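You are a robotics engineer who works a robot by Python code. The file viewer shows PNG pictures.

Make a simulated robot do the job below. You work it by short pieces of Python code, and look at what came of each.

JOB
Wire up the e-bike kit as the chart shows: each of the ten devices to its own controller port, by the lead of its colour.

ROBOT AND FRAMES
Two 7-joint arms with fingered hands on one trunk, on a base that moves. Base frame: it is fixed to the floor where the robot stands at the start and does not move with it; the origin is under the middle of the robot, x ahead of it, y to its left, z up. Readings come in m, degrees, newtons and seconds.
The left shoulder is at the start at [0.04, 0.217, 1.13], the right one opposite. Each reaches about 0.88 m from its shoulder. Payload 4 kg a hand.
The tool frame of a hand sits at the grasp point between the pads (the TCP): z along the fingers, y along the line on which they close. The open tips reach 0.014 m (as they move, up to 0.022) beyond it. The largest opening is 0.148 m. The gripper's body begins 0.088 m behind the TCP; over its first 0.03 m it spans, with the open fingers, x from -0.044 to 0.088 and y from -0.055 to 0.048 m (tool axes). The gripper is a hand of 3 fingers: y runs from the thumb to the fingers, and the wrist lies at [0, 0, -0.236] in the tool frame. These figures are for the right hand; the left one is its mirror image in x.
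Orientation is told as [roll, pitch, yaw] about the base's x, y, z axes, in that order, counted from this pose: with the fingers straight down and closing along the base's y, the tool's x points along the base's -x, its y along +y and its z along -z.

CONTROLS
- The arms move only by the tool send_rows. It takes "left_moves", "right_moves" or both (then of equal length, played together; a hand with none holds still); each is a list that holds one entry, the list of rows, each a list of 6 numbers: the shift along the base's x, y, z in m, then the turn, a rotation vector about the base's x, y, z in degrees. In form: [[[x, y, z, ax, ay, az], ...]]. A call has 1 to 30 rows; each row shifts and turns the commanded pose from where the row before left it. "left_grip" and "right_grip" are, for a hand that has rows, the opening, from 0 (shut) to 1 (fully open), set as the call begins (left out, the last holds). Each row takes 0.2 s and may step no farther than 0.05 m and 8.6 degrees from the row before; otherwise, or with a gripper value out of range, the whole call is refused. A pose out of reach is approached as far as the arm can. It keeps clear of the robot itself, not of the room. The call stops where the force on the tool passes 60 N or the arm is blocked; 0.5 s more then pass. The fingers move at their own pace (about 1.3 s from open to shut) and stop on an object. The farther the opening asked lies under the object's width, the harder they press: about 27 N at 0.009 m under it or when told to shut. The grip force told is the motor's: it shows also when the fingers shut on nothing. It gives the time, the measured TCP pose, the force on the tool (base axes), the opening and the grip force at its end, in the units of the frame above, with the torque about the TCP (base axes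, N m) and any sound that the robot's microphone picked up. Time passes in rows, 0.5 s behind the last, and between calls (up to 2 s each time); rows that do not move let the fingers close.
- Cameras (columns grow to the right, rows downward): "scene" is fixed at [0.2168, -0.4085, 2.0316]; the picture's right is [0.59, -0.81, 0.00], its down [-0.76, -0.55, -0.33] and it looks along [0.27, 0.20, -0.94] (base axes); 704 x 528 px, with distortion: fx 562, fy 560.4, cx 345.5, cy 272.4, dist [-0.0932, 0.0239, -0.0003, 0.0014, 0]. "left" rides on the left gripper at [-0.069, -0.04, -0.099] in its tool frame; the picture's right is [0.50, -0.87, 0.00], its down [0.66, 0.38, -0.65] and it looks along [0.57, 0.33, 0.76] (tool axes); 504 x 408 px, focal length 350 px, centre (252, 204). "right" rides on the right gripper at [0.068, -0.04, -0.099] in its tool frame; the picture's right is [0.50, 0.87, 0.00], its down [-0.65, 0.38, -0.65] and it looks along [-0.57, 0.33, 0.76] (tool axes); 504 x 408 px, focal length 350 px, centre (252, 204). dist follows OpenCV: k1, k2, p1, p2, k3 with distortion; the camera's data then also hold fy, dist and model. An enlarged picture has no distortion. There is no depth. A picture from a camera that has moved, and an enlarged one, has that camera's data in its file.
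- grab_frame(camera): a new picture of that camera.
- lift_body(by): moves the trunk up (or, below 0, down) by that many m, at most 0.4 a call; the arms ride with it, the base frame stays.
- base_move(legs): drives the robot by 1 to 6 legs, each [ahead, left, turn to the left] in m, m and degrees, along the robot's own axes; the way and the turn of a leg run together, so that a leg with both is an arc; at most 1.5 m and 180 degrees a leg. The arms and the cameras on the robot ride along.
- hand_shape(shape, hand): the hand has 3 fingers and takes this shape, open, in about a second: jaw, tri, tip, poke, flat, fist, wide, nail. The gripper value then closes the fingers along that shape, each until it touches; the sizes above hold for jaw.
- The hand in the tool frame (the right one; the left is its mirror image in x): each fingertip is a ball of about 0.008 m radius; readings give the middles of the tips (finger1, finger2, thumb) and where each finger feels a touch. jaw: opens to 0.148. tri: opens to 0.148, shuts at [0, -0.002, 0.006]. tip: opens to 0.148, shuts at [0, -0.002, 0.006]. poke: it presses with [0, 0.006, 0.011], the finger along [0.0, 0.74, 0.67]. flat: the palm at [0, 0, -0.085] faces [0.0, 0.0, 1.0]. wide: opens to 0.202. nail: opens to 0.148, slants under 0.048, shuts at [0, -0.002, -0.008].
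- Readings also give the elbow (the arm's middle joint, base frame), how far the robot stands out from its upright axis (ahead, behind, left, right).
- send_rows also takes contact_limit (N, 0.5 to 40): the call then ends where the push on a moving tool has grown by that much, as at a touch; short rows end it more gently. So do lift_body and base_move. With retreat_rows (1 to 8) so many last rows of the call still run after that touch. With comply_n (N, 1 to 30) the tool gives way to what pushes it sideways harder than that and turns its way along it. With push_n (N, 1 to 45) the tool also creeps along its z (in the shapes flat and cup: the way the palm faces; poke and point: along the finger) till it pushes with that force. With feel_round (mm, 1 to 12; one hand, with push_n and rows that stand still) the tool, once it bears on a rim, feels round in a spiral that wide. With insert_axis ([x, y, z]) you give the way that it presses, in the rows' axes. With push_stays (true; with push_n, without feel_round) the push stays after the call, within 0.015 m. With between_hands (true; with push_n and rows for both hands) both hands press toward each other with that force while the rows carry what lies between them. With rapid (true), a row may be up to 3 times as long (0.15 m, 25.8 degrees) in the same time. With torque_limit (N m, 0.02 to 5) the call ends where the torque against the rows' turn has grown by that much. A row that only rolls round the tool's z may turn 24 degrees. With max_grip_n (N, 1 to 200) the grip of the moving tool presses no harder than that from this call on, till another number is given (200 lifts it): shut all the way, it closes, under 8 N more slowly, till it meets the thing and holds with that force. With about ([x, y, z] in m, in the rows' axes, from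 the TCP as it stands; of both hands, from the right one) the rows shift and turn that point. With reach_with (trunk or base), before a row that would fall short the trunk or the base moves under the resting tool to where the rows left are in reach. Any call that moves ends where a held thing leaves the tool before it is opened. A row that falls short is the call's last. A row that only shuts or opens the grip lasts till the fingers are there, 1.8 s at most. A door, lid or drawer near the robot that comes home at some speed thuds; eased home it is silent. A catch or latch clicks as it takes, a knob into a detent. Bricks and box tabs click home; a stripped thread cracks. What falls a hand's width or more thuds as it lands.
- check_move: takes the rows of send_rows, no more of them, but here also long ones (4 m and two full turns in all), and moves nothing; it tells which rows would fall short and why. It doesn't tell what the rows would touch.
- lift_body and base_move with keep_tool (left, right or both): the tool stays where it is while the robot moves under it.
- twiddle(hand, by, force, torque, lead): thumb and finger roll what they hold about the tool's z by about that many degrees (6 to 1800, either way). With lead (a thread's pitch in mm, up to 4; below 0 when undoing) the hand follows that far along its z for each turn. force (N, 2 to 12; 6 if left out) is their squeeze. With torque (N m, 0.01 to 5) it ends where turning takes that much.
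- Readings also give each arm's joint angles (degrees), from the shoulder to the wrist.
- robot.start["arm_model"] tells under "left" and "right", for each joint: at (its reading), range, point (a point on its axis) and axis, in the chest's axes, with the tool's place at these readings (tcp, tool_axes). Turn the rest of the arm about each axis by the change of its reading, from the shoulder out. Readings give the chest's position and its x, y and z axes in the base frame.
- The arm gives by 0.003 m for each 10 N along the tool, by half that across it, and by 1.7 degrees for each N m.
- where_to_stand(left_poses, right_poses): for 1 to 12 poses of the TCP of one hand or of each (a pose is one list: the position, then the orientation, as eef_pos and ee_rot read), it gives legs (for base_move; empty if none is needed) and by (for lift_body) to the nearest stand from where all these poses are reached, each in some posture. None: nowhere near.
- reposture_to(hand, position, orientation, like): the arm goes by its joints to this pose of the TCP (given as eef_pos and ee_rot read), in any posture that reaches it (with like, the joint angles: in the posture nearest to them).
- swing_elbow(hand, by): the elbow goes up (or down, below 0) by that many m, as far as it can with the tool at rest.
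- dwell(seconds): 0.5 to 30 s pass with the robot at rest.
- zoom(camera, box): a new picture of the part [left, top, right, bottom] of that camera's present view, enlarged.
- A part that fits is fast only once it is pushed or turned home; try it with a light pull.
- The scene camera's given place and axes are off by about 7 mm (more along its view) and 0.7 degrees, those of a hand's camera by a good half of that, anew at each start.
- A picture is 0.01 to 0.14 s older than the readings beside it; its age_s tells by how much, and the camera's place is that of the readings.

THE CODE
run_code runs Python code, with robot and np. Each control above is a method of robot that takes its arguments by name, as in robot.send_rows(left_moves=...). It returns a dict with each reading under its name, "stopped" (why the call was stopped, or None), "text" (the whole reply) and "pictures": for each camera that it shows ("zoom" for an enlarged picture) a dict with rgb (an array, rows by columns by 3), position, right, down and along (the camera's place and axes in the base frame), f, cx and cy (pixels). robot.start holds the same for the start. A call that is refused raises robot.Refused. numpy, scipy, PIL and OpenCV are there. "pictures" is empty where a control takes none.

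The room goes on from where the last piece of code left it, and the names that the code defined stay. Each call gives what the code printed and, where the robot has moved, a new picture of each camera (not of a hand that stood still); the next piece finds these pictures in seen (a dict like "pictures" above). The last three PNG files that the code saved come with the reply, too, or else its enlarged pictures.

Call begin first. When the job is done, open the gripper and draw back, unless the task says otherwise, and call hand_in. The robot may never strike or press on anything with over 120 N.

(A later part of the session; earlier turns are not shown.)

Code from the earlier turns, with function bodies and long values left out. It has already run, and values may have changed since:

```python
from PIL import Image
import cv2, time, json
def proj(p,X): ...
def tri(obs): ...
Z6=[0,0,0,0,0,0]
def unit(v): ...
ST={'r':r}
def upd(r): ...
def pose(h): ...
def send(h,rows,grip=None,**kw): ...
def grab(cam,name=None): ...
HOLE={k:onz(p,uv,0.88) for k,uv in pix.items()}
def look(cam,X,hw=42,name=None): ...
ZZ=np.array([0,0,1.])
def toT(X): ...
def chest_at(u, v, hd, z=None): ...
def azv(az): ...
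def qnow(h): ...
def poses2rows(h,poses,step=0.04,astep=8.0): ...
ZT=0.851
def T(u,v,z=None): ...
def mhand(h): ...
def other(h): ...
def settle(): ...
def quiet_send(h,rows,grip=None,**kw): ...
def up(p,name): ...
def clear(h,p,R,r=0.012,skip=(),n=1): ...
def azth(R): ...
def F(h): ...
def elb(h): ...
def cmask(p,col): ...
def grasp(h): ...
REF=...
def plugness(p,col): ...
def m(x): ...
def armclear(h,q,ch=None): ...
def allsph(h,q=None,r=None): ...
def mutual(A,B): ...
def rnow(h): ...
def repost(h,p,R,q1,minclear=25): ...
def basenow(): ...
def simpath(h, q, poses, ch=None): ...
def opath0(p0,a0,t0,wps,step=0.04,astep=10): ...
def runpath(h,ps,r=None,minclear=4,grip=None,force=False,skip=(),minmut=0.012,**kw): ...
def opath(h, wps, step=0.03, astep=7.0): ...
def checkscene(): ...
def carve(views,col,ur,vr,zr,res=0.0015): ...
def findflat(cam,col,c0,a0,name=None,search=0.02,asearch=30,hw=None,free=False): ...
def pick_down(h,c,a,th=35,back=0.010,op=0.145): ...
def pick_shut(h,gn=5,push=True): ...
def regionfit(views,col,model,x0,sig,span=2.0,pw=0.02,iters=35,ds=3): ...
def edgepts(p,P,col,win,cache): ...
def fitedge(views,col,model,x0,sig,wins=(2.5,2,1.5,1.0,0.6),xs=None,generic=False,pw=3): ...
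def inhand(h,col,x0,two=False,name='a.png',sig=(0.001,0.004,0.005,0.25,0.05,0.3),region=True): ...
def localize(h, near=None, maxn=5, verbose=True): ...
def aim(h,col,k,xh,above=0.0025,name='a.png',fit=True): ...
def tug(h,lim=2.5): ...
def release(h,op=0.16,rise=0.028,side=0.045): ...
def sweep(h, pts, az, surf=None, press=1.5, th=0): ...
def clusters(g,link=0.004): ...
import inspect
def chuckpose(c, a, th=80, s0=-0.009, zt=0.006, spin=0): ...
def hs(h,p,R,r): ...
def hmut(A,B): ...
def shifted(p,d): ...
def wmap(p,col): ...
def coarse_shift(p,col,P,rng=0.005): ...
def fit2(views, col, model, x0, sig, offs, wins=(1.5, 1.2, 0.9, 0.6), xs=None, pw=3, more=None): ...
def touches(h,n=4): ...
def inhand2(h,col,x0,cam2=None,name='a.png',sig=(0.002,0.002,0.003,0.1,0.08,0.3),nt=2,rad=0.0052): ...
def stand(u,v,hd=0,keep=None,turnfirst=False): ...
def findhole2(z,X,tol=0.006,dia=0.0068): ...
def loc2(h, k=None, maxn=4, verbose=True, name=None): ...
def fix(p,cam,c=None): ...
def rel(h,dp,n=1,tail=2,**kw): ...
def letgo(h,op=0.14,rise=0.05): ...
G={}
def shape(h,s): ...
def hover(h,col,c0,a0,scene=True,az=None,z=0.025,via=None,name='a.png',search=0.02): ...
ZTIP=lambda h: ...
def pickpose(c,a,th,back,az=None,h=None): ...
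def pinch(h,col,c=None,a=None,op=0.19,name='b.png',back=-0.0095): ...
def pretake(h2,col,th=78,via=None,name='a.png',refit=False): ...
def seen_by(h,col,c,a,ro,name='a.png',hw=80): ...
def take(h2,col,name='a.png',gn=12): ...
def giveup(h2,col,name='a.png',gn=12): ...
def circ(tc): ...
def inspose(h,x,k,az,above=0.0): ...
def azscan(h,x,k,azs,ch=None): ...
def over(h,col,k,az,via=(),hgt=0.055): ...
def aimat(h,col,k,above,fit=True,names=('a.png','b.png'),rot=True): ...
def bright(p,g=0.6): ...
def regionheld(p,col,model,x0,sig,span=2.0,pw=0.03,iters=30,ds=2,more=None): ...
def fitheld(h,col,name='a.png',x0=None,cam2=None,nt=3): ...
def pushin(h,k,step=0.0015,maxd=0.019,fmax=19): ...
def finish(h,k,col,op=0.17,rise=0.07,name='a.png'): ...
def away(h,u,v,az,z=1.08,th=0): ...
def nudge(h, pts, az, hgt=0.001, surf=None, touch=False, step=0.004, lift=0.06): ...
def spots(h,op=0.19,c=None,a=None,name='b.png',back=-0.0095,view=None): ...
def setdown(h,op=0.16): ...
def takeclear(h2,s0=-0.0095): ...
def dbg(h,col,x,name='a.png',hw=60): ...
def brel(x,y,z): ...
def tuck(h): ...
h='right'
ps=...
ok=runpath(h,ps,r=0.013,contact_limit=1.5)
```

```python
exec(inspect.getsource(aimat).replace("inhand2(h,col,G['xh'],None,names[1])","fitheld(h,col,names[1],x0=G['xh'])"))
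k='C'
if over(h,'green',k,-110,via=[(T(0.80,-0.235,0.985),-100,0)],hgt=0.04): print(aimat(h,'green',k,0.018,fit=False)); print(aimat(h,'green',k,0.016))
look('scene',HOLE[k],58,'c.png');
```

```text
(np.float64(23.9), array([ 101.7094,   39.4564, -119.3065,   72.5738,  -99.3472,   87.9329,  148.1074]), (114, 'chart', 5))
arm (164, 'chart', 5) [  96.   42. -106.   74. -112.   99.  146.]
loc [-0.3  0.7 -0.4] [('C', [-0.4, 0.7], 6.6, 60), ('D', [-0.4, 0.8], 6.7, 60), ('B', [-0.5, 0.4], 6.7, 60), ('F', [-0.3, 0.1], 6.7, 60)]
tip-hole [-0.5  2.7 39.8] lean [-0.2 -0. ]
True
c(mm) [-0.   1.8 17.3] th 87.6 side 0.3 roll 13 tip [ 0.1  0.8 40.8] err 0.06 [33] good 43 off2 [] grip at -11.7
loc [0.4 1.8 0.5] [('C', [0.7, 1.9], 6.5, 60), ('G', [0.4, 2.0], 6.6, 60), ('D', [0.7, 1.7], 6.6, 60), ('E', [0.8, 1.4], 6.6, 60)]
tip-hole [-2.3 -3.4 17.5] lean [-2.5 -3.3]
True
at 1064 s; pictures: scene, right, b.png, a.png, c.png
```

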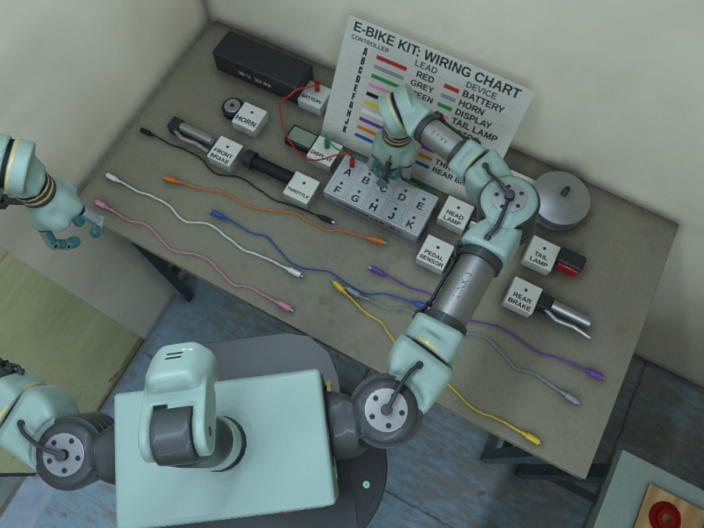

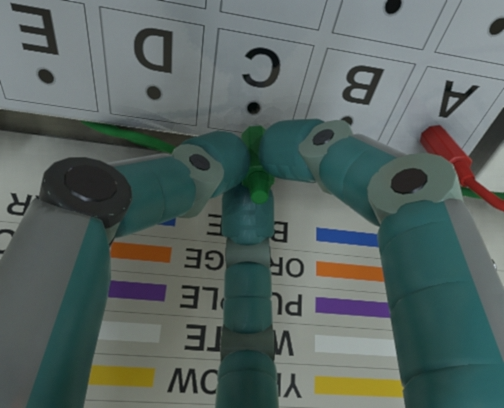

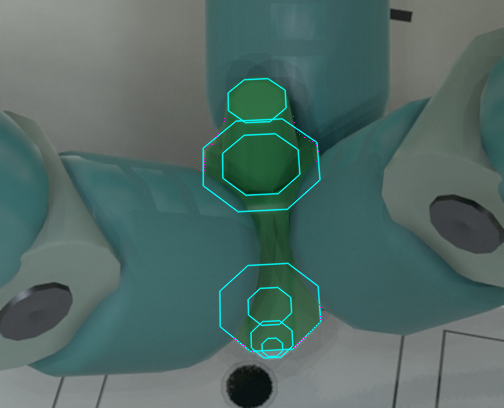

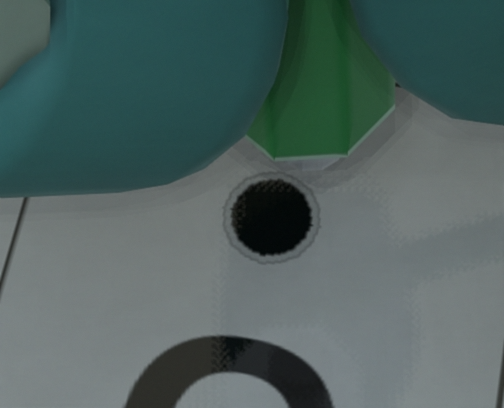

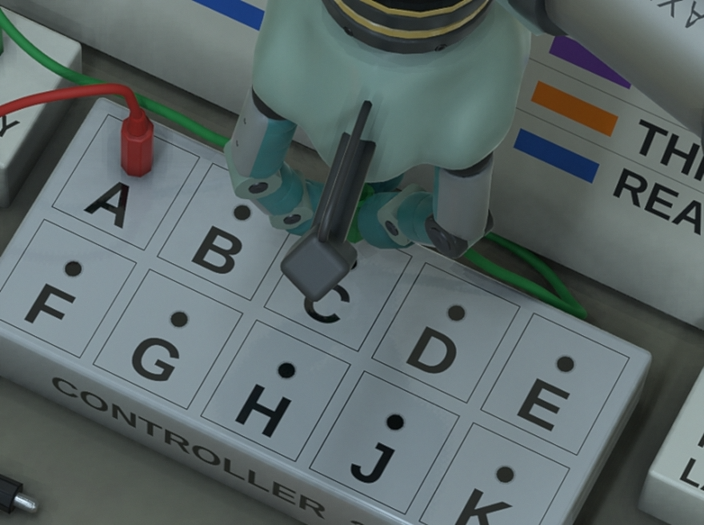

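```python
def insert(h,col,k,fit=False,rise=0.07,op=0.17):
    if not aimat(h,col,k,0.003,fit=fit): return False
    G['above']=0.003
    if not pushin(h,k): grasp(h); up(look(h,HOLE[k]+[0,0,0.015],70),'b.png'); return False
    return finish(h,k,col,op=op,rise=rise)
print(insert(h,'green',k))
```

```text
loc [-0.2  2.3  0.6] [('C', [0.2, 2.4], 6.5, 60), ('D', [0.0, 2.1], 6.6, 60), ('B', [0.3, 2.7], 6.5, 32), ('E', [-0.1, 1.9], 6.6, 60)]
tip-hole [ 1.5  0.6 14.6] lean [ 0.2 -0.1]
1.5:0.1(-0.1,-0.3) 0.0:-0.4(-0.1,0.2) -1.5:0.1(0.1,-0.3) -2.7:1.0(-0.2,0.4) -3.7:2.5(-0.6,0.4) -5.0:3.3(-0.2,0.4) -6.2:4.4(-0.4,0.6) -7.5:5.1(0.2,0.2) -8.3:7.2(-0.1,0.4) -9.3:9.1(-0.2,0.2) -10.0:11.6(-0.2,-0.4) -11.8:10.6(-0.9,-0.1) SNAP
pull -2.8 N after 3 mm []
let go None [] [-0.2  0.3  0.2]
True
at 1085 s; pictures: scene, right, a.png
```

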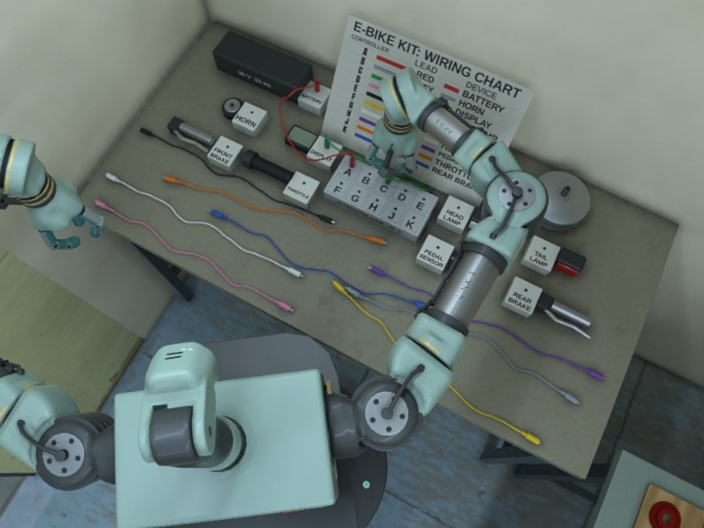

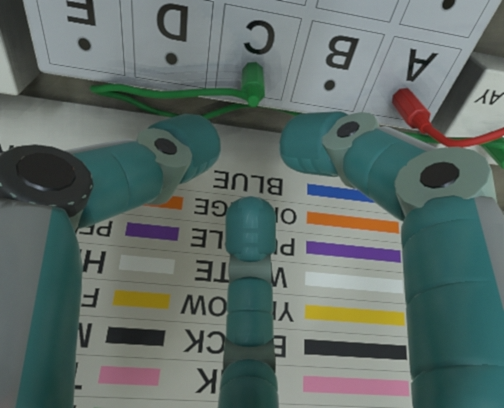

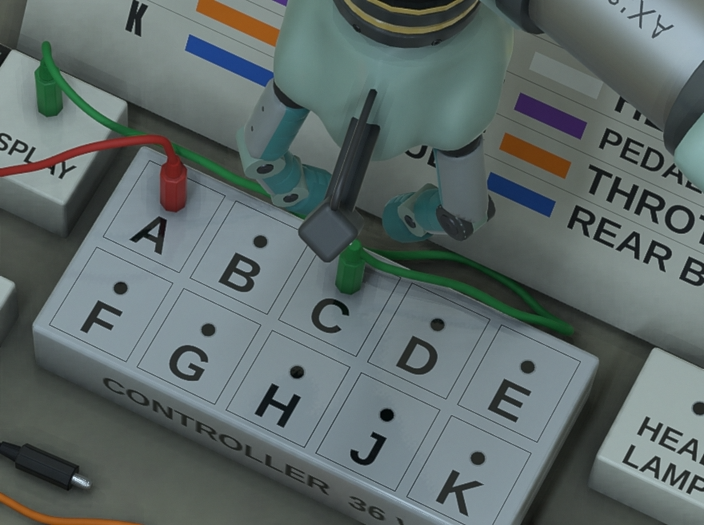

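```python
print(away('right',0.56,-0.50,-70))
stand(0.05,-0.36,0,keep='right'); print(elb('left'),elb('right'))
c,a,*_=findflat('scene','grey',T(0.492,-0.785),azv(-92),'b.png')
res_=hover('right','grey',c,a,scene=False,az=-90)
z=ST['flatview']; Image.fromarray(z['rgb']).save('c.png')
uv=proj(z,G['c']).astype(int); print(z['rgb'][uv[1]-40:uv[1]+41:10,uv[0]])
```

```text
True
base [ 0.051 -0.36  -0.2  ]
[0.3365 0.133  1.2806] [ 0.4086 -0.7369  1.3282]
grey score 30/30 T [ 0.4909 -0.7841] ang -97.2 pitch 0.0 roll -1 err 0.05 [68] moved [-1.3  0.8]
grey score 29/30 T [ 0.4923 -0.7832] ang -97.0 pitch -0.0 roll 4 err 0.11 [101] moved [1.3 1. ]
q [  89.   69. -109.   99. -117.   83.  103.]
[[ 72  77  78]
 [ 89  97 103]
 [ 89 100 105]
 [ 91 101 106]
 [ 95 105 110]
 [ 94 105 111]
 [ 94 103 109]
 [ 94 105 110]
 [ 81  89  94]]
at 1104 s; pictures: scene, right, left, b.png, a.png, c.png
```

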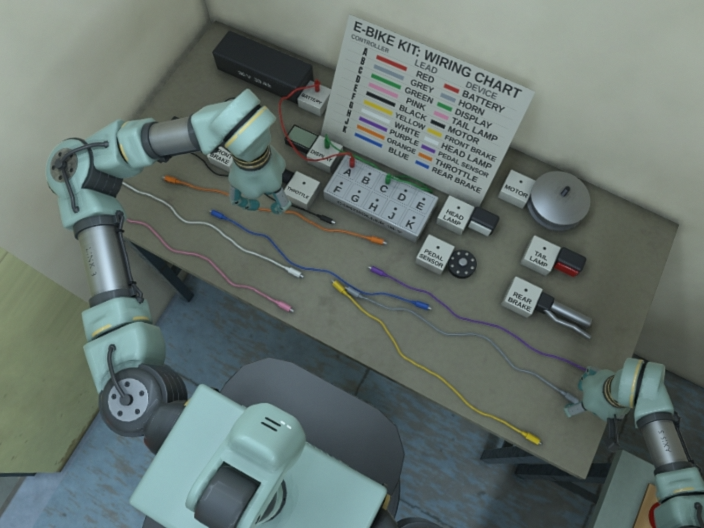

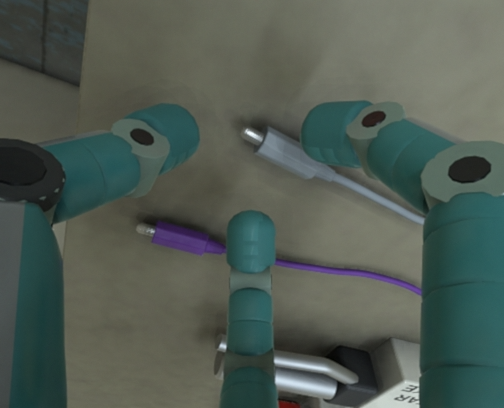

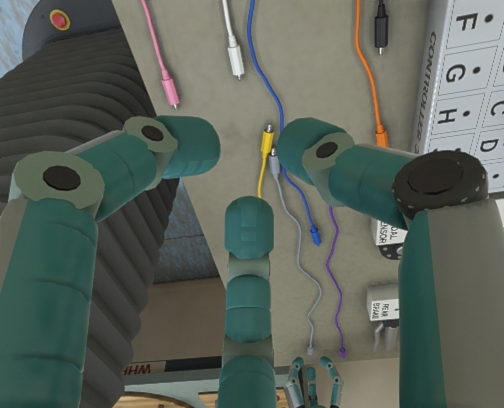

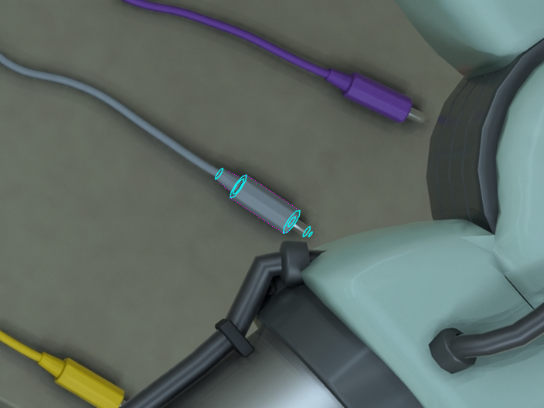

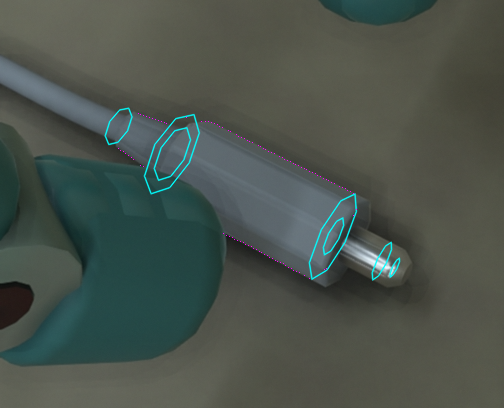

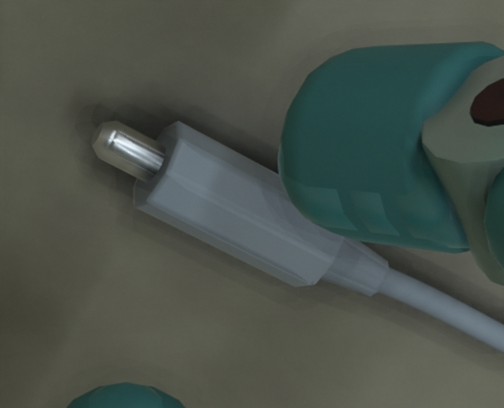

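```python
def samp(z,X=None,uv=None,n=4):
    uv=proj(z,X) if uv is None else uv; u,v=int(uv[0]),int(uv[1]); c=z['rgb'][v-n:v+n+1,u-n:u+n+1].reshape(-1,3).mean(0)+3
    return (c.round(0).tolist(),np.round([np.log(c[0]/c[1]),np.log(c[2]/c[1])],3).tolist())
z=ST['flatview']
for nm,uv in dict(top=(250,225),side=(230,175),front=(160,150),boot=(350,265),table=(100,300),shadow=(110,105),finger=(350,130),shell=(460,170),pin=(120,150)).items(): print('R',nm,samp(z,uv=uv))
for nm,X in dict(grey=T(0.485,-0.273,0.862),white=T(0.464,-0.135,0.862),black=T(0.612,-0.135,0.862),table=T(0.55,-0.2),ctrl=T(0.705,-0.155,0.891)).items():
    zz=look('left',X,42); print('L',nm,samp(zz,X))
pl=grab('left')
for nm,uv in dict(finger=(190,140),shell=(60,160),shell2=(480,300),cap=(58,172)).items(): print('L',nm,samp(pl,uv=uv,n=2))
for nm,X in dict(grey=T(0.485,-0.273,0.862),white=T(0.464,-0.135,0.862),black=T(0.612,-0.135,0.862),table=T(0.45,-0.6),ctrl=T(0.705,-0.25,0.891),box=T(0.765,-0.58,0.885)).items():
    zz=look('scene',X,58); print('S',nm,samp(zz,X))
```

```text
R top ([96.0, 107.0, 112.0], [-0.11, 0.045])
R side ([94.0, 105.0, 110.0], [-0.104, 0.053])
R front ([57.0, 60.0, 58.0], [-0.04, -0.033])
R boot ([88.0, 98.0, 105.0], [-0.111, 0.066])
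R table ([91.0, 92.0, 79.0], [-0.013, -0.152])
R shadow ([66.0, 68.0, 59.0], [-0.03, -0.139])
R finger ([39.0, 73.0, 71.0], [-0.638, -0.037])
R shell ([63.0, 76.0, 67.0], [-0.191, -0.133])
R pin ([128.0, 137.0, 138.0], [-0.064, 0.008])
L grey ([114.0, 122.0, 127.0], [-0.067, 0.041])
L white ([173.0, 177.0, 173.0], [-0.024, -0.026])
L black ([40.0, 40.0, 37.0], [0.005, -0.061])
L table ([120.0, 119.0, 103.0], [0.012, -0.139])
L ctrl ([159.0, 165.0, 167.0], [-0.036, 0.013])
L finger ([50.0, 86.0, 78.0], [-0.543, -0.096])
L shell ([96.0, 109.0, 90.0], [-0.124, -0.191])
L shell2 ([101.0, 101.0, 88.0], [0.001, -0.133])
L cap ([43.0, 42.0, 38.0], [0.027, -0.096])
S grey ([100.0, 116.0, 126.0], [-0.152, 0.08])
S white ([162.0, 179.0, 181.0], [-0.102, 0.01])
S black ([38.0, 42.0, 40.0], [-0.095, -0.027])
S table ([106.0, 114.0, 102.0], [-0.07, -0.105])
S ctrl ([131.0, 146.0, 153.0], [-0.111, 0.047])
S box ([160.0, 175.0, 172.0], [-0.09, -0.015])
at 1104 s; pictures: 1910_zoom.png, 1912_zoom.png, 1914_zoom.png
```

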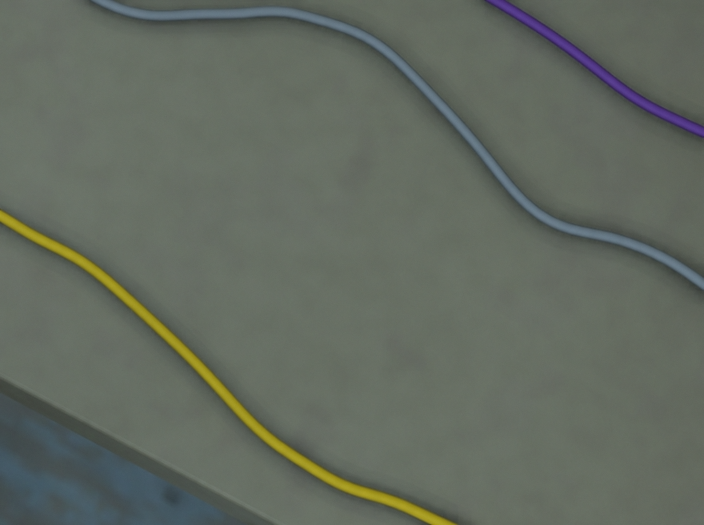

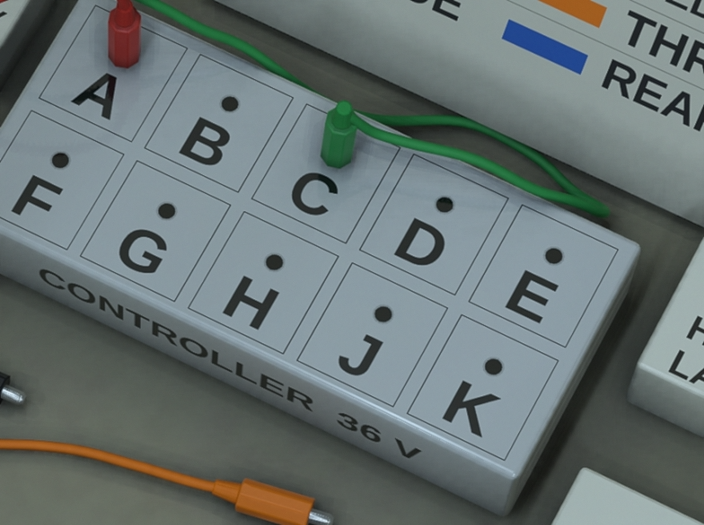

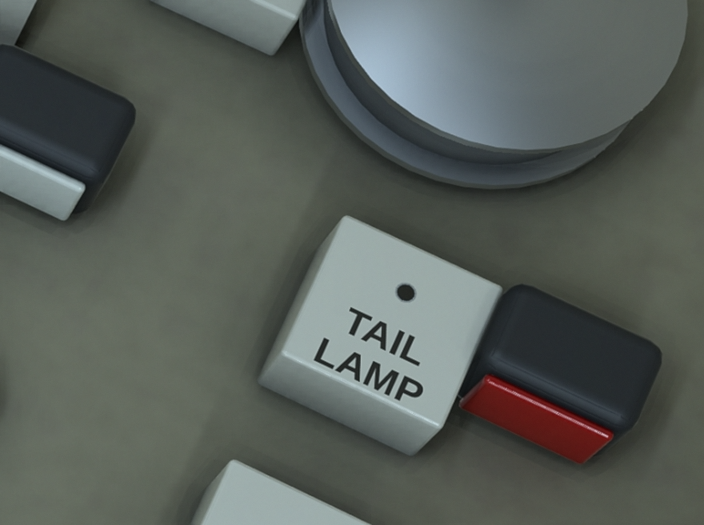

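```python
_plugness0=plugness
def plugness(p,col):
    if col in REF: return _plugness0(p,col)
    im=cv2.GaussianBlur(p['rgb'].astype(np.float32),(0,0),1.2)+3; r=np.log(im[...,0]/im[...,1]); b=np.log(im[...,2]/im[...,1]); V=im[...,1]
    if im.shape[1]!=504: r=r+0.075; b=b-0.04
    tb=(np.abs(r)<0.05)&(np.abs(b+0.145)<0.035); vt=np.percentile(V[tb],60) if tb.sum()>1500 else 105.
    nf=np.clip((r+0.38)/0.15,0,1)*np.clip((0.16-r)/0.08,0,1)
    if col=='grey': return np.clip((b+0.125)/0.12,0,1)*nf*np.clip((0.3-b)/0.1,0,1)*np.clip((V-25)/15,0,1)
    if col=='white': return np.maximum(np.clip((b+0.13)/0.08,0,1),np.clip((V/vt-1.15)/0.2,0,1))*nf*np.clip((0.1-b)/0.06,0,1)*np.clip((V/vt-0.5)/0.25,0,1)
    if col=='black': return np.clip((0.68-V/vt)/0.22,0,1)*np.clip((r+0.36)/0.16,0,1)*np.clip((0.3-r)/0.1,0,1)*np.clip((0.3-b)/0.1,0,1)
_cmask1=cmask
def cmask(p,col):
    if col in REF: return _cmask1(p,col)
    return cv2.morphologyEx((plugness(p,col)>0.55).astype(np.uint8),cv2.MORPH_OPEN,np.ones((3,3),np.uint8))
h='right'; G['c'],G['a'],*_=findflat(h,'grey',G['c'],G['a'],'a.png',search=0.006,asearch=8)
ok=pinch(h,'grey',back=-0.008); print(ok)
```

```text
grey score 29/30 T [ 0.492  -0.7854] ang -97.3 pitch 0.0 roll 3 err 0.08 [127] moved [ 0.  -2.2]
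down True tips z [9.  8.8 8. ] [None, None, [-0.0008, -0.0239, 0.0147]]
shut [] tips z [8.6 9.5 9. ]
gap 0.0114 gf 5.4 tips [[10.3, 5.4, 5.6], [-11.3, 5.9, 4.7], [0.5, -12.3, 5.2]] touch [[6.2, 6.1, 8.4], [-7.7, 5.3, 6.3], [-0.2, -7.5, 7.7]]
[]
c(mm) [-0.6 16.4  8.3] th 1.0 side 0.2 roll -0 err 0.05 [43] good 52
gap 0.011 gf 4.6 tips [[10.3, 6.7, 5.4], [-11.3, 5.9, 4.7], [0.5, -12.3, 5.2]] touch [[6.4, 6.8, 7.5], [-6.7, 5.8, 6.7], [-0.2, -5.0, 8.4]]
True
at 1114 s; pictures: scene, right, a.png, b.png
```

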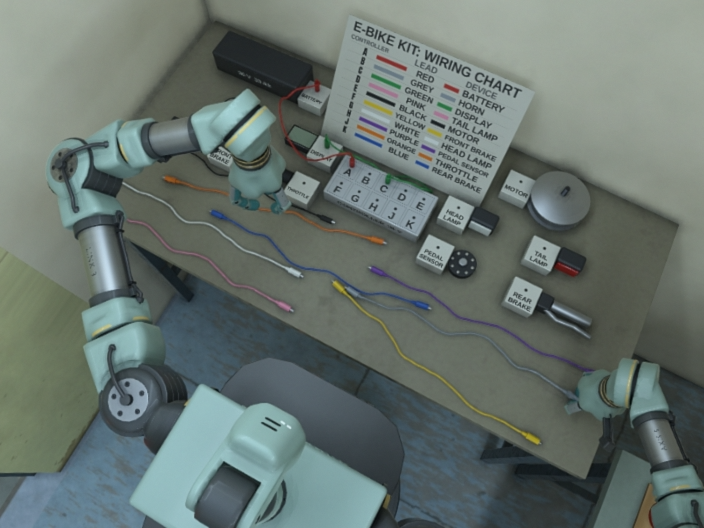

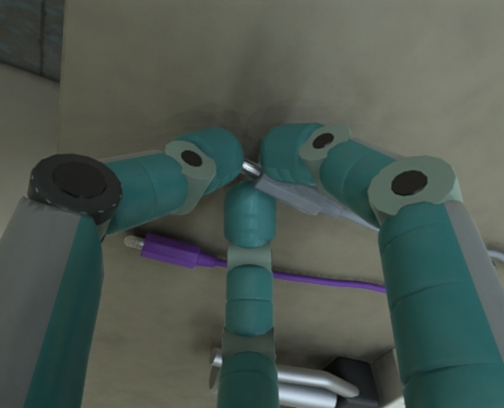

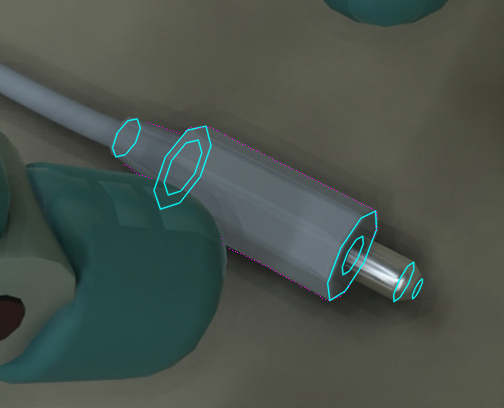

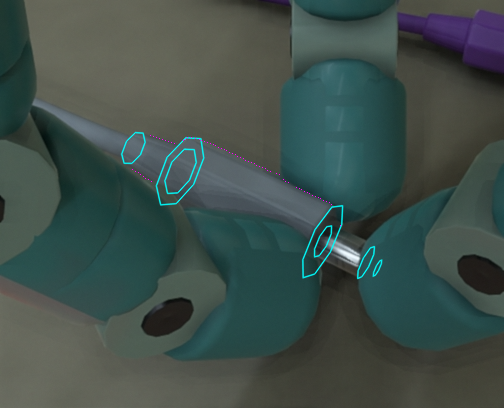

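```python
ok=runpath(h,opath(h,[(pose(h)[0]+[0,0,0.03],-97,0),(T(0.485,-0.785,0.93),-95,-20)],step=0.012,astep=4)); print(ok)
stand(0.06,-0.52,0,keep='right'); grasp(h); print(elb('right'))
print(pretake('left','grey',th=82,via=[(T(0.50,-0.45,1.06),-90,30)],refit=True)); takeclear('left'); print(armclear('left',qnow('left')),qnow('left').round(0))
```

```text
True
base [ 0.061 -0.522 -0.3  ]
gap 0.0102 gf 5.3 tips [[10.8, 6.6, 5.3], [-11.3, 6.8, 6.4], [-0.8, -10.8, 5.6]] touch [[6.0, 7.1, 6.9], [-5.7, 6.6, 6.8], [0.4, -6.4, 8.3]]
[ 0.274  -1.0616  1.215 ]
c(mm) [-0.3 16.   8.1] th 1.8 side 0.4 roll -2 err 0.04 [40] good 48
(np.float64(18.1), array([  87.351 ,    5.3174, -118.5914,   90.0488,  -13.568 ,    9.7916,  -89.0742]), (152, 'rear', 5))
seen by left shift (axial,side,up) [-0.3  1.4 -1.6] turn [0.1 0.7] err 0.05 [15] good 57
True
clearances [12.8, 9.7, 8.9, 6.5] (np.float64(4.2), 'f2_0.5', 'th_0') (np.float64(2.3), 'f2_0', 'f2_0')
(104, 'table', 2) [  53.    8.  -68.   91. -114.   57.  -47.]
at 1131 s; pictures: scene, right, left, a.png
```

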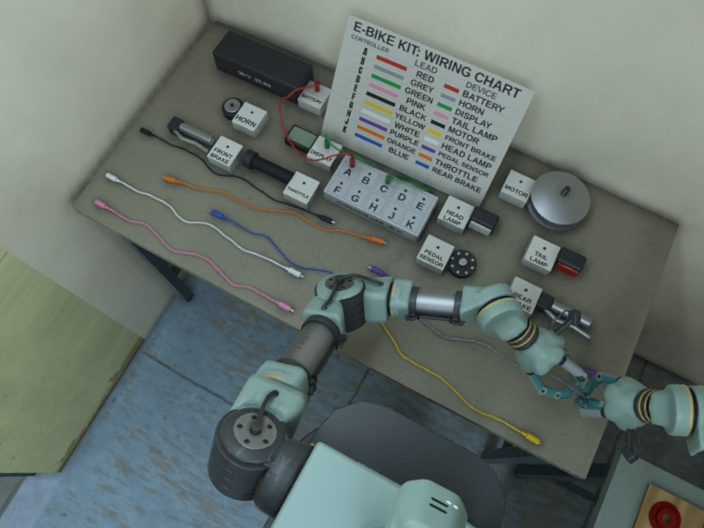

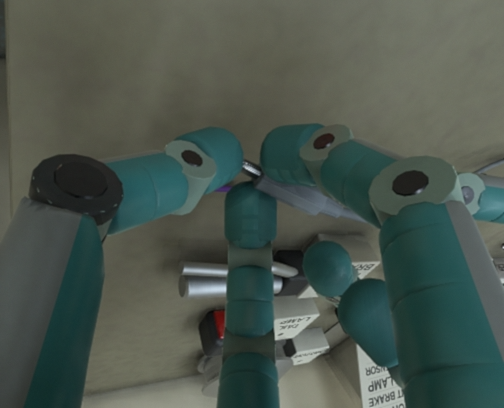

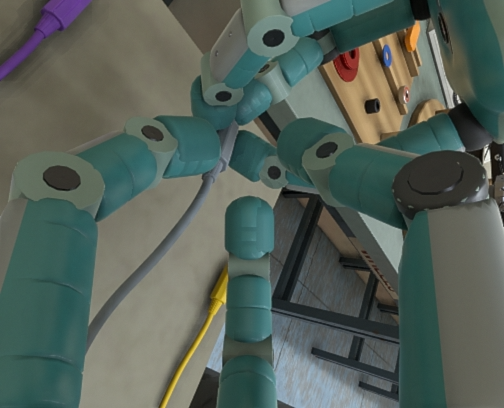

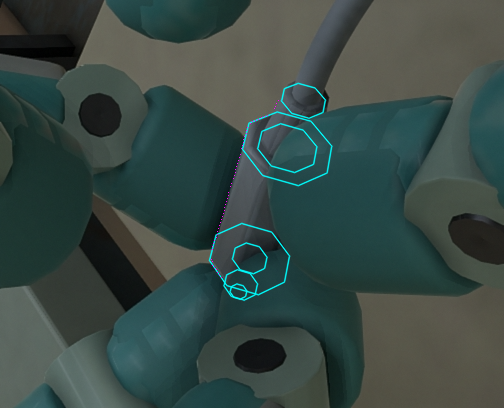

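```python
def pretake(h2,col,th=82,via=None,name='a.png',refit=True,move=True):
    h1=other(h2)
    if refit: G['x1']=inhand(h1,col,G['x1'],region=False,name=None)
    cw,aw=mhand(h1)(G['x1'])[:2]; p2,R2=chuckpose(cw,aw,th,-0.0095); upv=unit(ZZ-aw*(ZZ@aw)); az2,t2=azth(R2); az2=(az2+180)%360-180
    if abs(ST['r'][h2+'_finger_gap']-0.046)>0.004: quiet_send(h2,[Z6]*5,grip=0.32)
    if move:
        ps=opath(h2,(via or [])+[(p2-aw*0.08+upv*0.05,az2,t2),(p2-aw*0.026+upv*0.016,az2,t2)],step=0.025)
        print(simpath(h2,qnow(h2),ps))
        if not runpath(h2,ps,r=0.032,minmut=0.004): return False
    settle(); G['c2'],G['a2'],G['ro2']=seen_by(h2,col,cw,aw,np.degrees(G['x1'][5]),name=name); G['th']=th
    G['rel']=(pose(h2),ST['good']); takeclear(h2); print('arm',armclear(h2,qnow(h2)),qnow(h2).round(0)); return True
def take(h2,col,name='a.png',gn=12,s0=-0.0088):
    h1=other(h2); c2,a2=G['c2'],G['a2']; p2,R2=chuckpose(c2,a2,G['th'],s0); upv=unit(ZZ-a2*(ZZ@a2))
    W=[(-0.016,0.015),(-0.012,0.0125),(-0.009,0.010),(-0.006,0.0065),(-0.003,0.003),(0,0)]
    rows=poses2rows(h2,[(p2+a2*da+upv*du,R2) for da,du in W],0.006,3)
    r=send(h2,[Z6]*2+rows+[Z6]*2,grip=0.21,contact_limit=2.0)
    if r['stopped']: return False
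    r=quiet_send(h2,[Z6]*6,grip=0.0,max_grip_n=5); tc=touches(h2,1); grasp(h2); print(F(h1).round(1),F(h2).round(1))
    if tc is None or not 0.006<ST['r'][h2+'_finger_gap']<0.014 or np.abs(tc[:,2]-0.006).max()>0.0045: print('TAKE DOUBTFUL'); look(h2,c2,100,name); return False
    return giveup(h2,col,name,gn)
if pretake('left','grey',move=False,refit=False,name='b.png') and ST['good']>35: print(take('left','grey'))
```

```text
seen by left shift (axial,side,up) [ 0.1  1.5 -1.2] turn [-0.1  1.2] err 0.06 [52] good 79
clearances [12.8, 9.7, 8.9, 6.5] (np.float64(4.2), 'f2_0.5', 'th_0') (np.float64(2.3), 'f2_0', 'f2_0')
arm (104, 'table', 2) [  53.    8.  -68.   91. -114.   57.  -47.]
gap 0.0086 gf 5.2 tips [[-9.2, 5.5, 5.9], [10.2, 6.7, 6.4], [-0.4, -14.0, 5.9]] touch [[-5.0, 2.3, 5.7], [6.1, 2.9, 6.1], [0.9, -8.4, 7.4]]
[-0.1  0.5 -0.9] [ 0.1 -0.1  0.2]
gap 0.0091 gf 11.4 tips [[-8.8, 5.1, 4.7], [10.4, 5.2, 5.9], [0.1, -13.4, 5.6]] touch [[-5.1, 2.1, 4.9], [6.1, 1.5, 5.3], [-0.1, -8.2, 6.3]]
c(mm) [ 0.4 -2.2 12.7] th 81.5 side 0.2 roll -12 tip [ 0.5 -5.7 36. ] err 0.02 [8] good 36 off2 [] grip at -7.7
True
at 1145 s; pictures: scene, right, left, b.png, a.png
```

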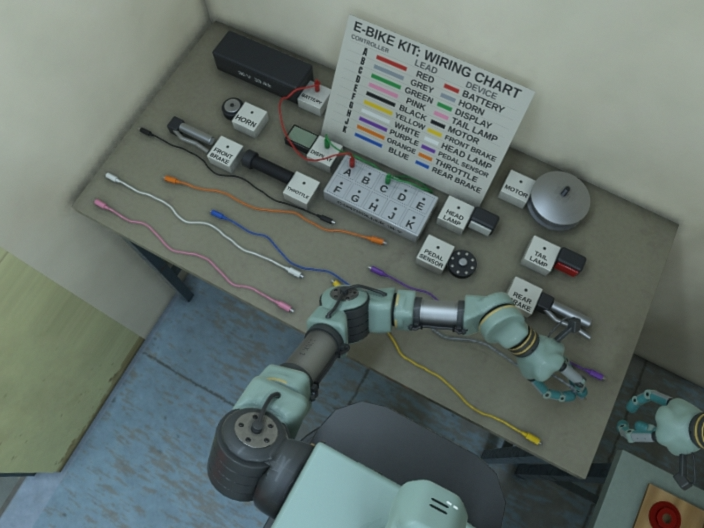

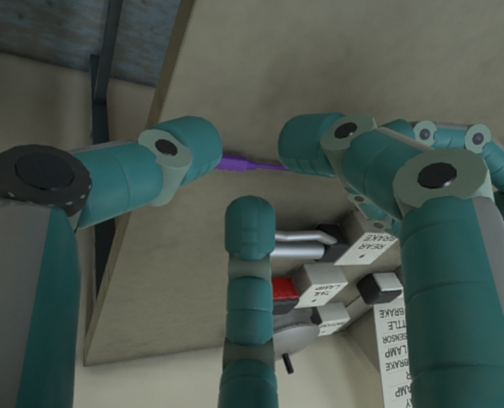

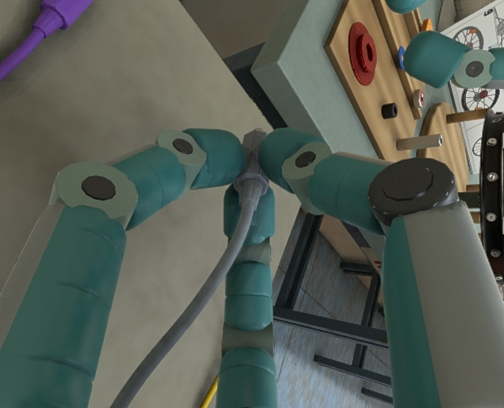

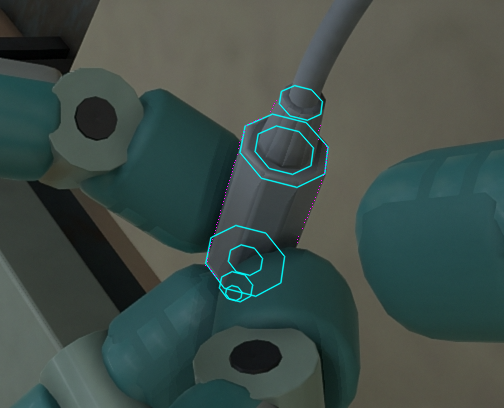

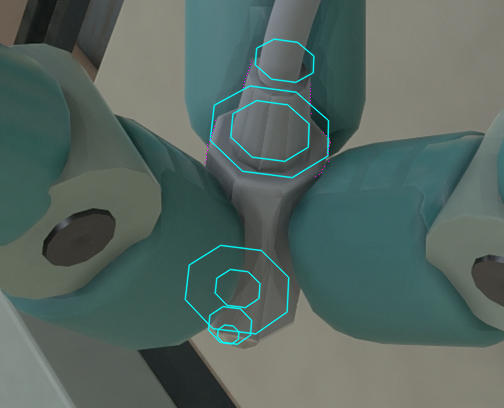

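```python
h='left'
ok=runpath('right',opath('right',[(T(0.47,-0.90,1.10),-80,-10)])); print(ok)
ps=opath(h,[(T(0.48,-0.72,1.0),-90,50),(T(0.48,-0.60,1.15),-85,30)],step=0.02,astep=5)
print(simpath(h,qnow(h),ps)); ok=runpath(h,ps); print(ok,qnow(h).round(0))
stand(0.06,-0.34,0,keep='left'); tuck('right')
ps=opath(h,[(T(0.475,-0.48,1.29),-75,25),(T(0.475,-0.38,1.38),-70,25),(T(0.48,-0.35,1.44),-70,25)],step=0.012,astep=5)
print(simpath(h,qnow(h),ps)); ok=runpath(h,ps); print(ok,qnow(h).round(0),F(h).round(1)); grasp(h)
upd(robot.dwell(seconds=1.5)); look('scene',T(0.48,-0.33,0.95),100,'a.png');
```

```text
True
(np.float64(30.6), array([ 102.628 ,   21.2112,  -84.2009,  110.3551, -100.3416,   77.4234,  -15.4292]), (111, 'table', 2))
True [  90.   18.  -68.  112. -116.   97.  -20.]
base [ 0.059 -0.342 -0.3  ]
PATH REFUSED (235.3, 'table', 'th_0') mutual -0.026 every row is in reach
tuck False [ 0.2337 -0.8988  1.2932] (381, 'table', 2)
(np.float64(16.0), array([ 122.5881,   13.3322,  -56.1481,   74.2598, -121.4657,  140.7594,  -44.3597]), (358, 'table', 1))
True [ 130.   16.  -69.   75. -103.  127.  -38.] [-0.1  0.  -0.1]
gap 0.0081 gf 8.2 tips [[-9.1, 5.5, 6.3], [10.4, 6.0, 6.2], [0.1, -13.4, 5.6]] touch [[-5.1, 2.1, 5.3], [5.3, 3.1, 6.6], [-0.9, -7.2, 6.2]]
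at 1167 s; pictures: scene, right, left, a.png
```

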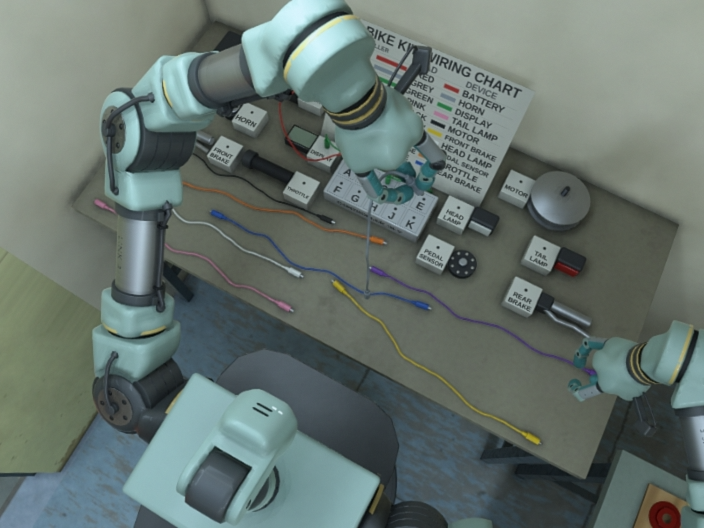

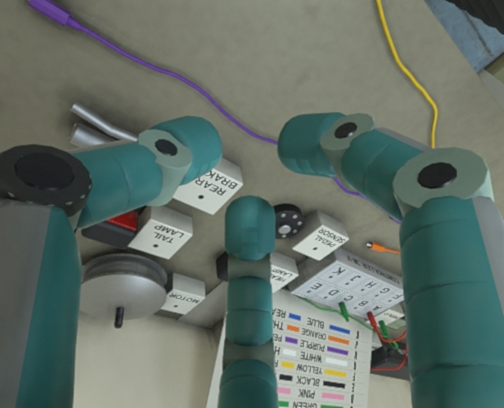

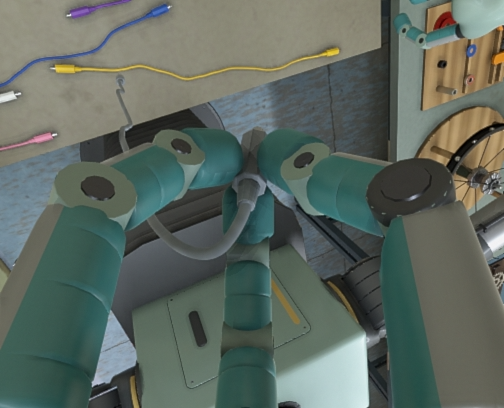

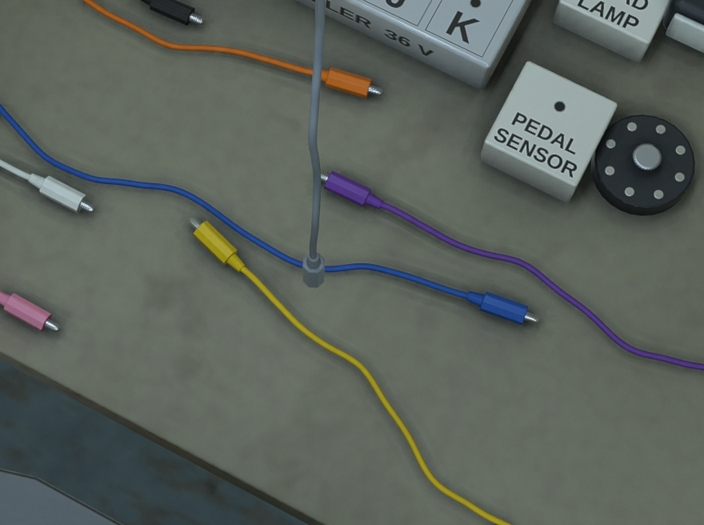

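```python
zs=look('scene',T(0.48,-0.33,0.95),100); pl=fix(grab('left'),'left')
X,e=tri([(zs,(314,268)),(pl,(120,79))]); print(toT(X),e,toT(X-pose(h)[0]))
G['xh']=fitheld(h,'grey','b.png')
for st in ((0.09,-0.12,-45),(0.09,-0.05,-55)):
    print(st); azscan(h,G['xh'],'horn',(0,30,60),chest_at(*st))
```

```text
[ 0.459  -0.3162  0.9786] [0.0, 0.0] [-0.0189  0.0335 -0.4614]
c(mm) [ 0.4 -1.2 14.8] th 83.2 side -0.5 roll 4 tip [ 0.2 -4.  38.2] err 0.04 [3] good 40 off2 [] grip at -8.9
(0.09, -0.12, -45)
0 [(18.7, 'horn_g', 'f2_0')] [(np.float64(0.0), [-33.0, 109.0, -19.0, 74.0, -65.0, 64.0, -3.0], (142, 'bwall'))]
30 [(20.8, 'horn_g', 'th_0')] [(np.float64(0.0), [-31.0, 110.0, -24.0, 74.0, -56.0, 60.0, 22.0], (147, 'bwall'))]
60 [(16.5, 'horn_g', 'th_0')] [(np.float64(0.0), [-19.0, 107.0, -30.0, 77.0, -62.0, 59.0, 55.0], (133, 'lwall'))]
(0.09, -0.05, -55)
0 [(18.7, 'horn_g', 'f2_0')] [(np.float64(0.0), [4.0, 106.0, -51.0, 83.0, -74.0, 63.0, 9.0], (114, 'lwall'))]
30 [(20.8, 'horn_g', 'th_0')] [(np.float64(0.0), [8.0, 107.0, -56.0, 83.0, -69.0, 60.0, 36.0], (107, 'lwall'))]
60 [(16.5, 'horn_g', 'th_0')] [(np.float64(0.0), [18.0, 107.0, -64.0, 86.0, -70.0, 56.0, 67.0], (93, 'lwall'))]
at 1170 s; pictures: scene, b.png
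```

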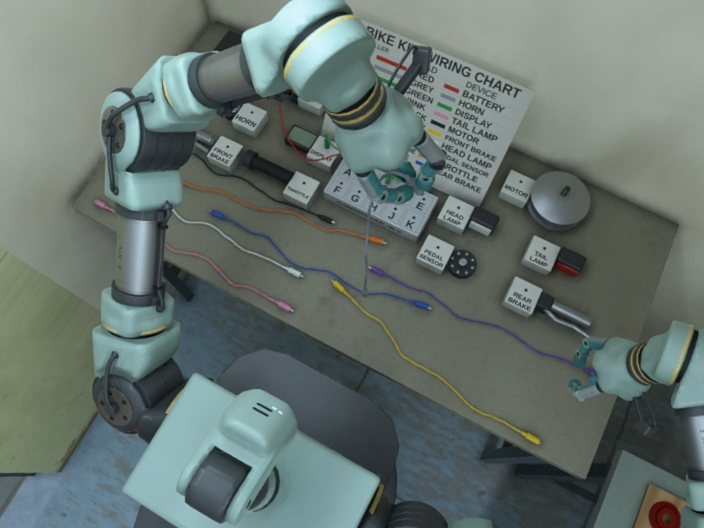

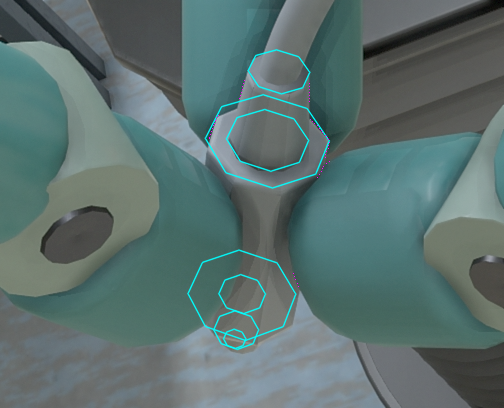

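```python
tuck('right')
ps=opath(h,[(T(0.54,-0.25,1.40),-20,10),(T(0.575,-0.175,1.375),35,0)],step=0.01,astep=4)
print(simpath(h,qnow(h),ps)); ok=runpath(h,ps); print(ok,qnow(h).round(0)); upd(robot.dwell(seconds=3))
zs=look('scene',T(0.54,-0.2,0.90),70,'a.png'); pl=fix(grab('left'),'left'); Xp=pose(h)[0]-0.04*azv(35)-[0,0,0.46]; print(proj(pl,Xp),proj(zs,Xp))
pr=fix(grab('right'),'right'); print(proj(pr,Xp))
```

```text
tuck True [ 0.3194 -0.8315  1.3418] (397, 'table', 0)
(np.float64(22.9), array([ 138.8864,   15.5359, -119.0062,   52.8741,  -99.3856,  140.0817,   14.0291]), (360, 'bwall', 5))
True [ 134.   19. -104.   56. -119.  151.   12.]
[228.159   -5.3374] [347.728  243.0433]
[179.3859 302.1701]
at 1183 s; pictures: scene, right, left, a.png
```

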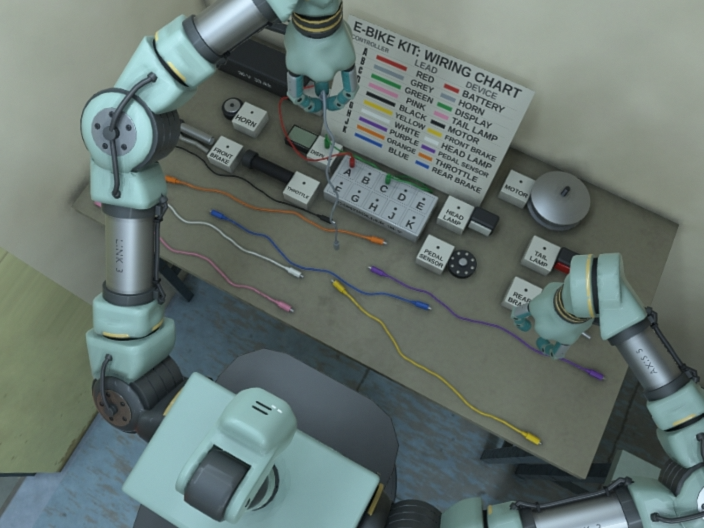

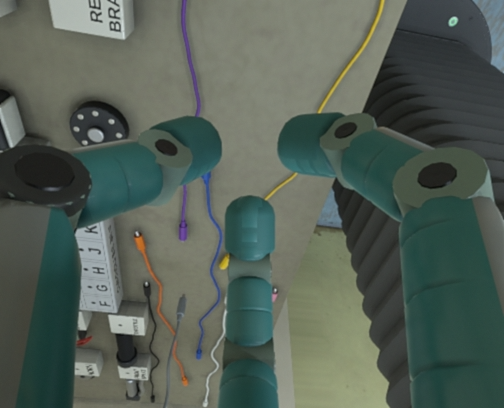

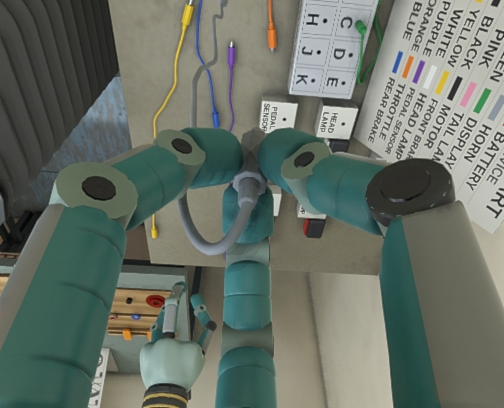

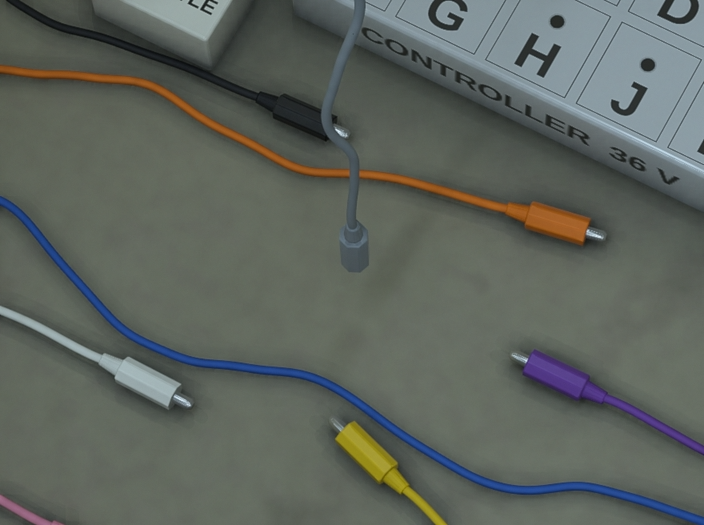

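```python
X,e=tri([(zs,(354,250)),(pr,(182,306))]); print(toT(X),e)
H0=pose(h)[0]+T(0.543,-0.205,ZT+0.0235)-X
wp=[(H0+T(0,0.0,0.012),35,0),(H0+T(0,0.02,-0.002),35,0),(H0+T(0,0.07,-0.012),35,0),(H0+T(0,0.15,-0.04),35,0),(H0+T(0.005,0.23,-0.085),35,-2),(H0+T(0.02,0.30,-0.15),35,-4),(H0+T(0.04,0.34,-0.22),35,-6)]
ps=opath(h,wp,step=0.01); print(simpath(h,qnow(h),ps)); ok=runpath(h,ps); print(ok,toT(pose(h)[0]),elb(h))
look('scene',T(0.55,-0.1,0.86),80,'a.png');
```

```text
[ 0.5381 -0.2023  0.9237] [0.0002, 0.0002]
(np.float64(17.9), array([ 109.6358,   44.5837, -118.8907,   39.4974, -107.7718,  119.5201,  -13.3563]), (189, 'lwall', 5))
True [0.6212 0.1641 1.1047] [0.3608 0.1237 1.3164]
at 1196 s; pictures: scene, left, a.png
```

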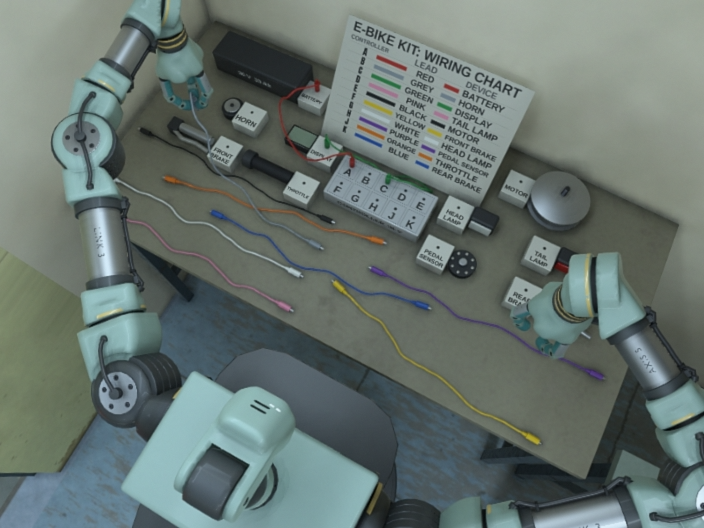

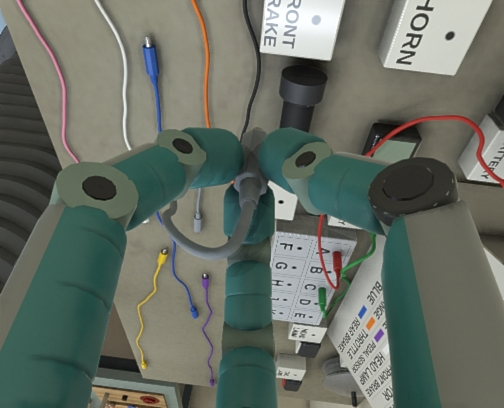

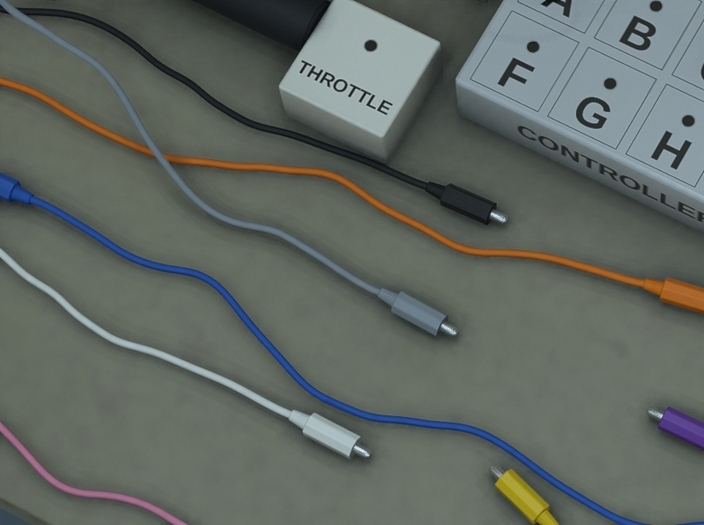

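```python
stand(0.08,-0.17,-45,keep='left',turnfirst=True); print(elb(h),armclear(h,qnow(h)))
k='horn'
if over(h,'grey',k,30,hgt=0.04): print(aimat(h,'grey',k,0.02,fit=False)); settle(); z=dbg(h,'grey',G['xh'],'b.png')
```

```text
['cut short: leg 1']
base [  0.06  -0.34 -22.8 ]
[0.3676 0.1543 1.2696] (186, 'lwall', 5)
(-1, array([  98.5605,   56.9699, -121.3849,   10.8917, -104.5906,  118.3064,  -32.9688]), (189, 'lwall', 5))
PATH REFUSED (61.9, 'horn', 'th_0') mutual 0.851 left hand would fall short: row 6, 7, 8, 9 (row 6: the arm is stretched; short by 0.004 m and 0.0 degrees; no clear posture reaches the last pose from here; it does with the base 0.071 m ahead and 0.071 to the left; it does with the tool turned by [19.0, -24.0, 0.0] degrees about the base axes; with reach_with the robot looks for a place from which the rows are in reach)
at 1200 s; pictures: scene, right
```

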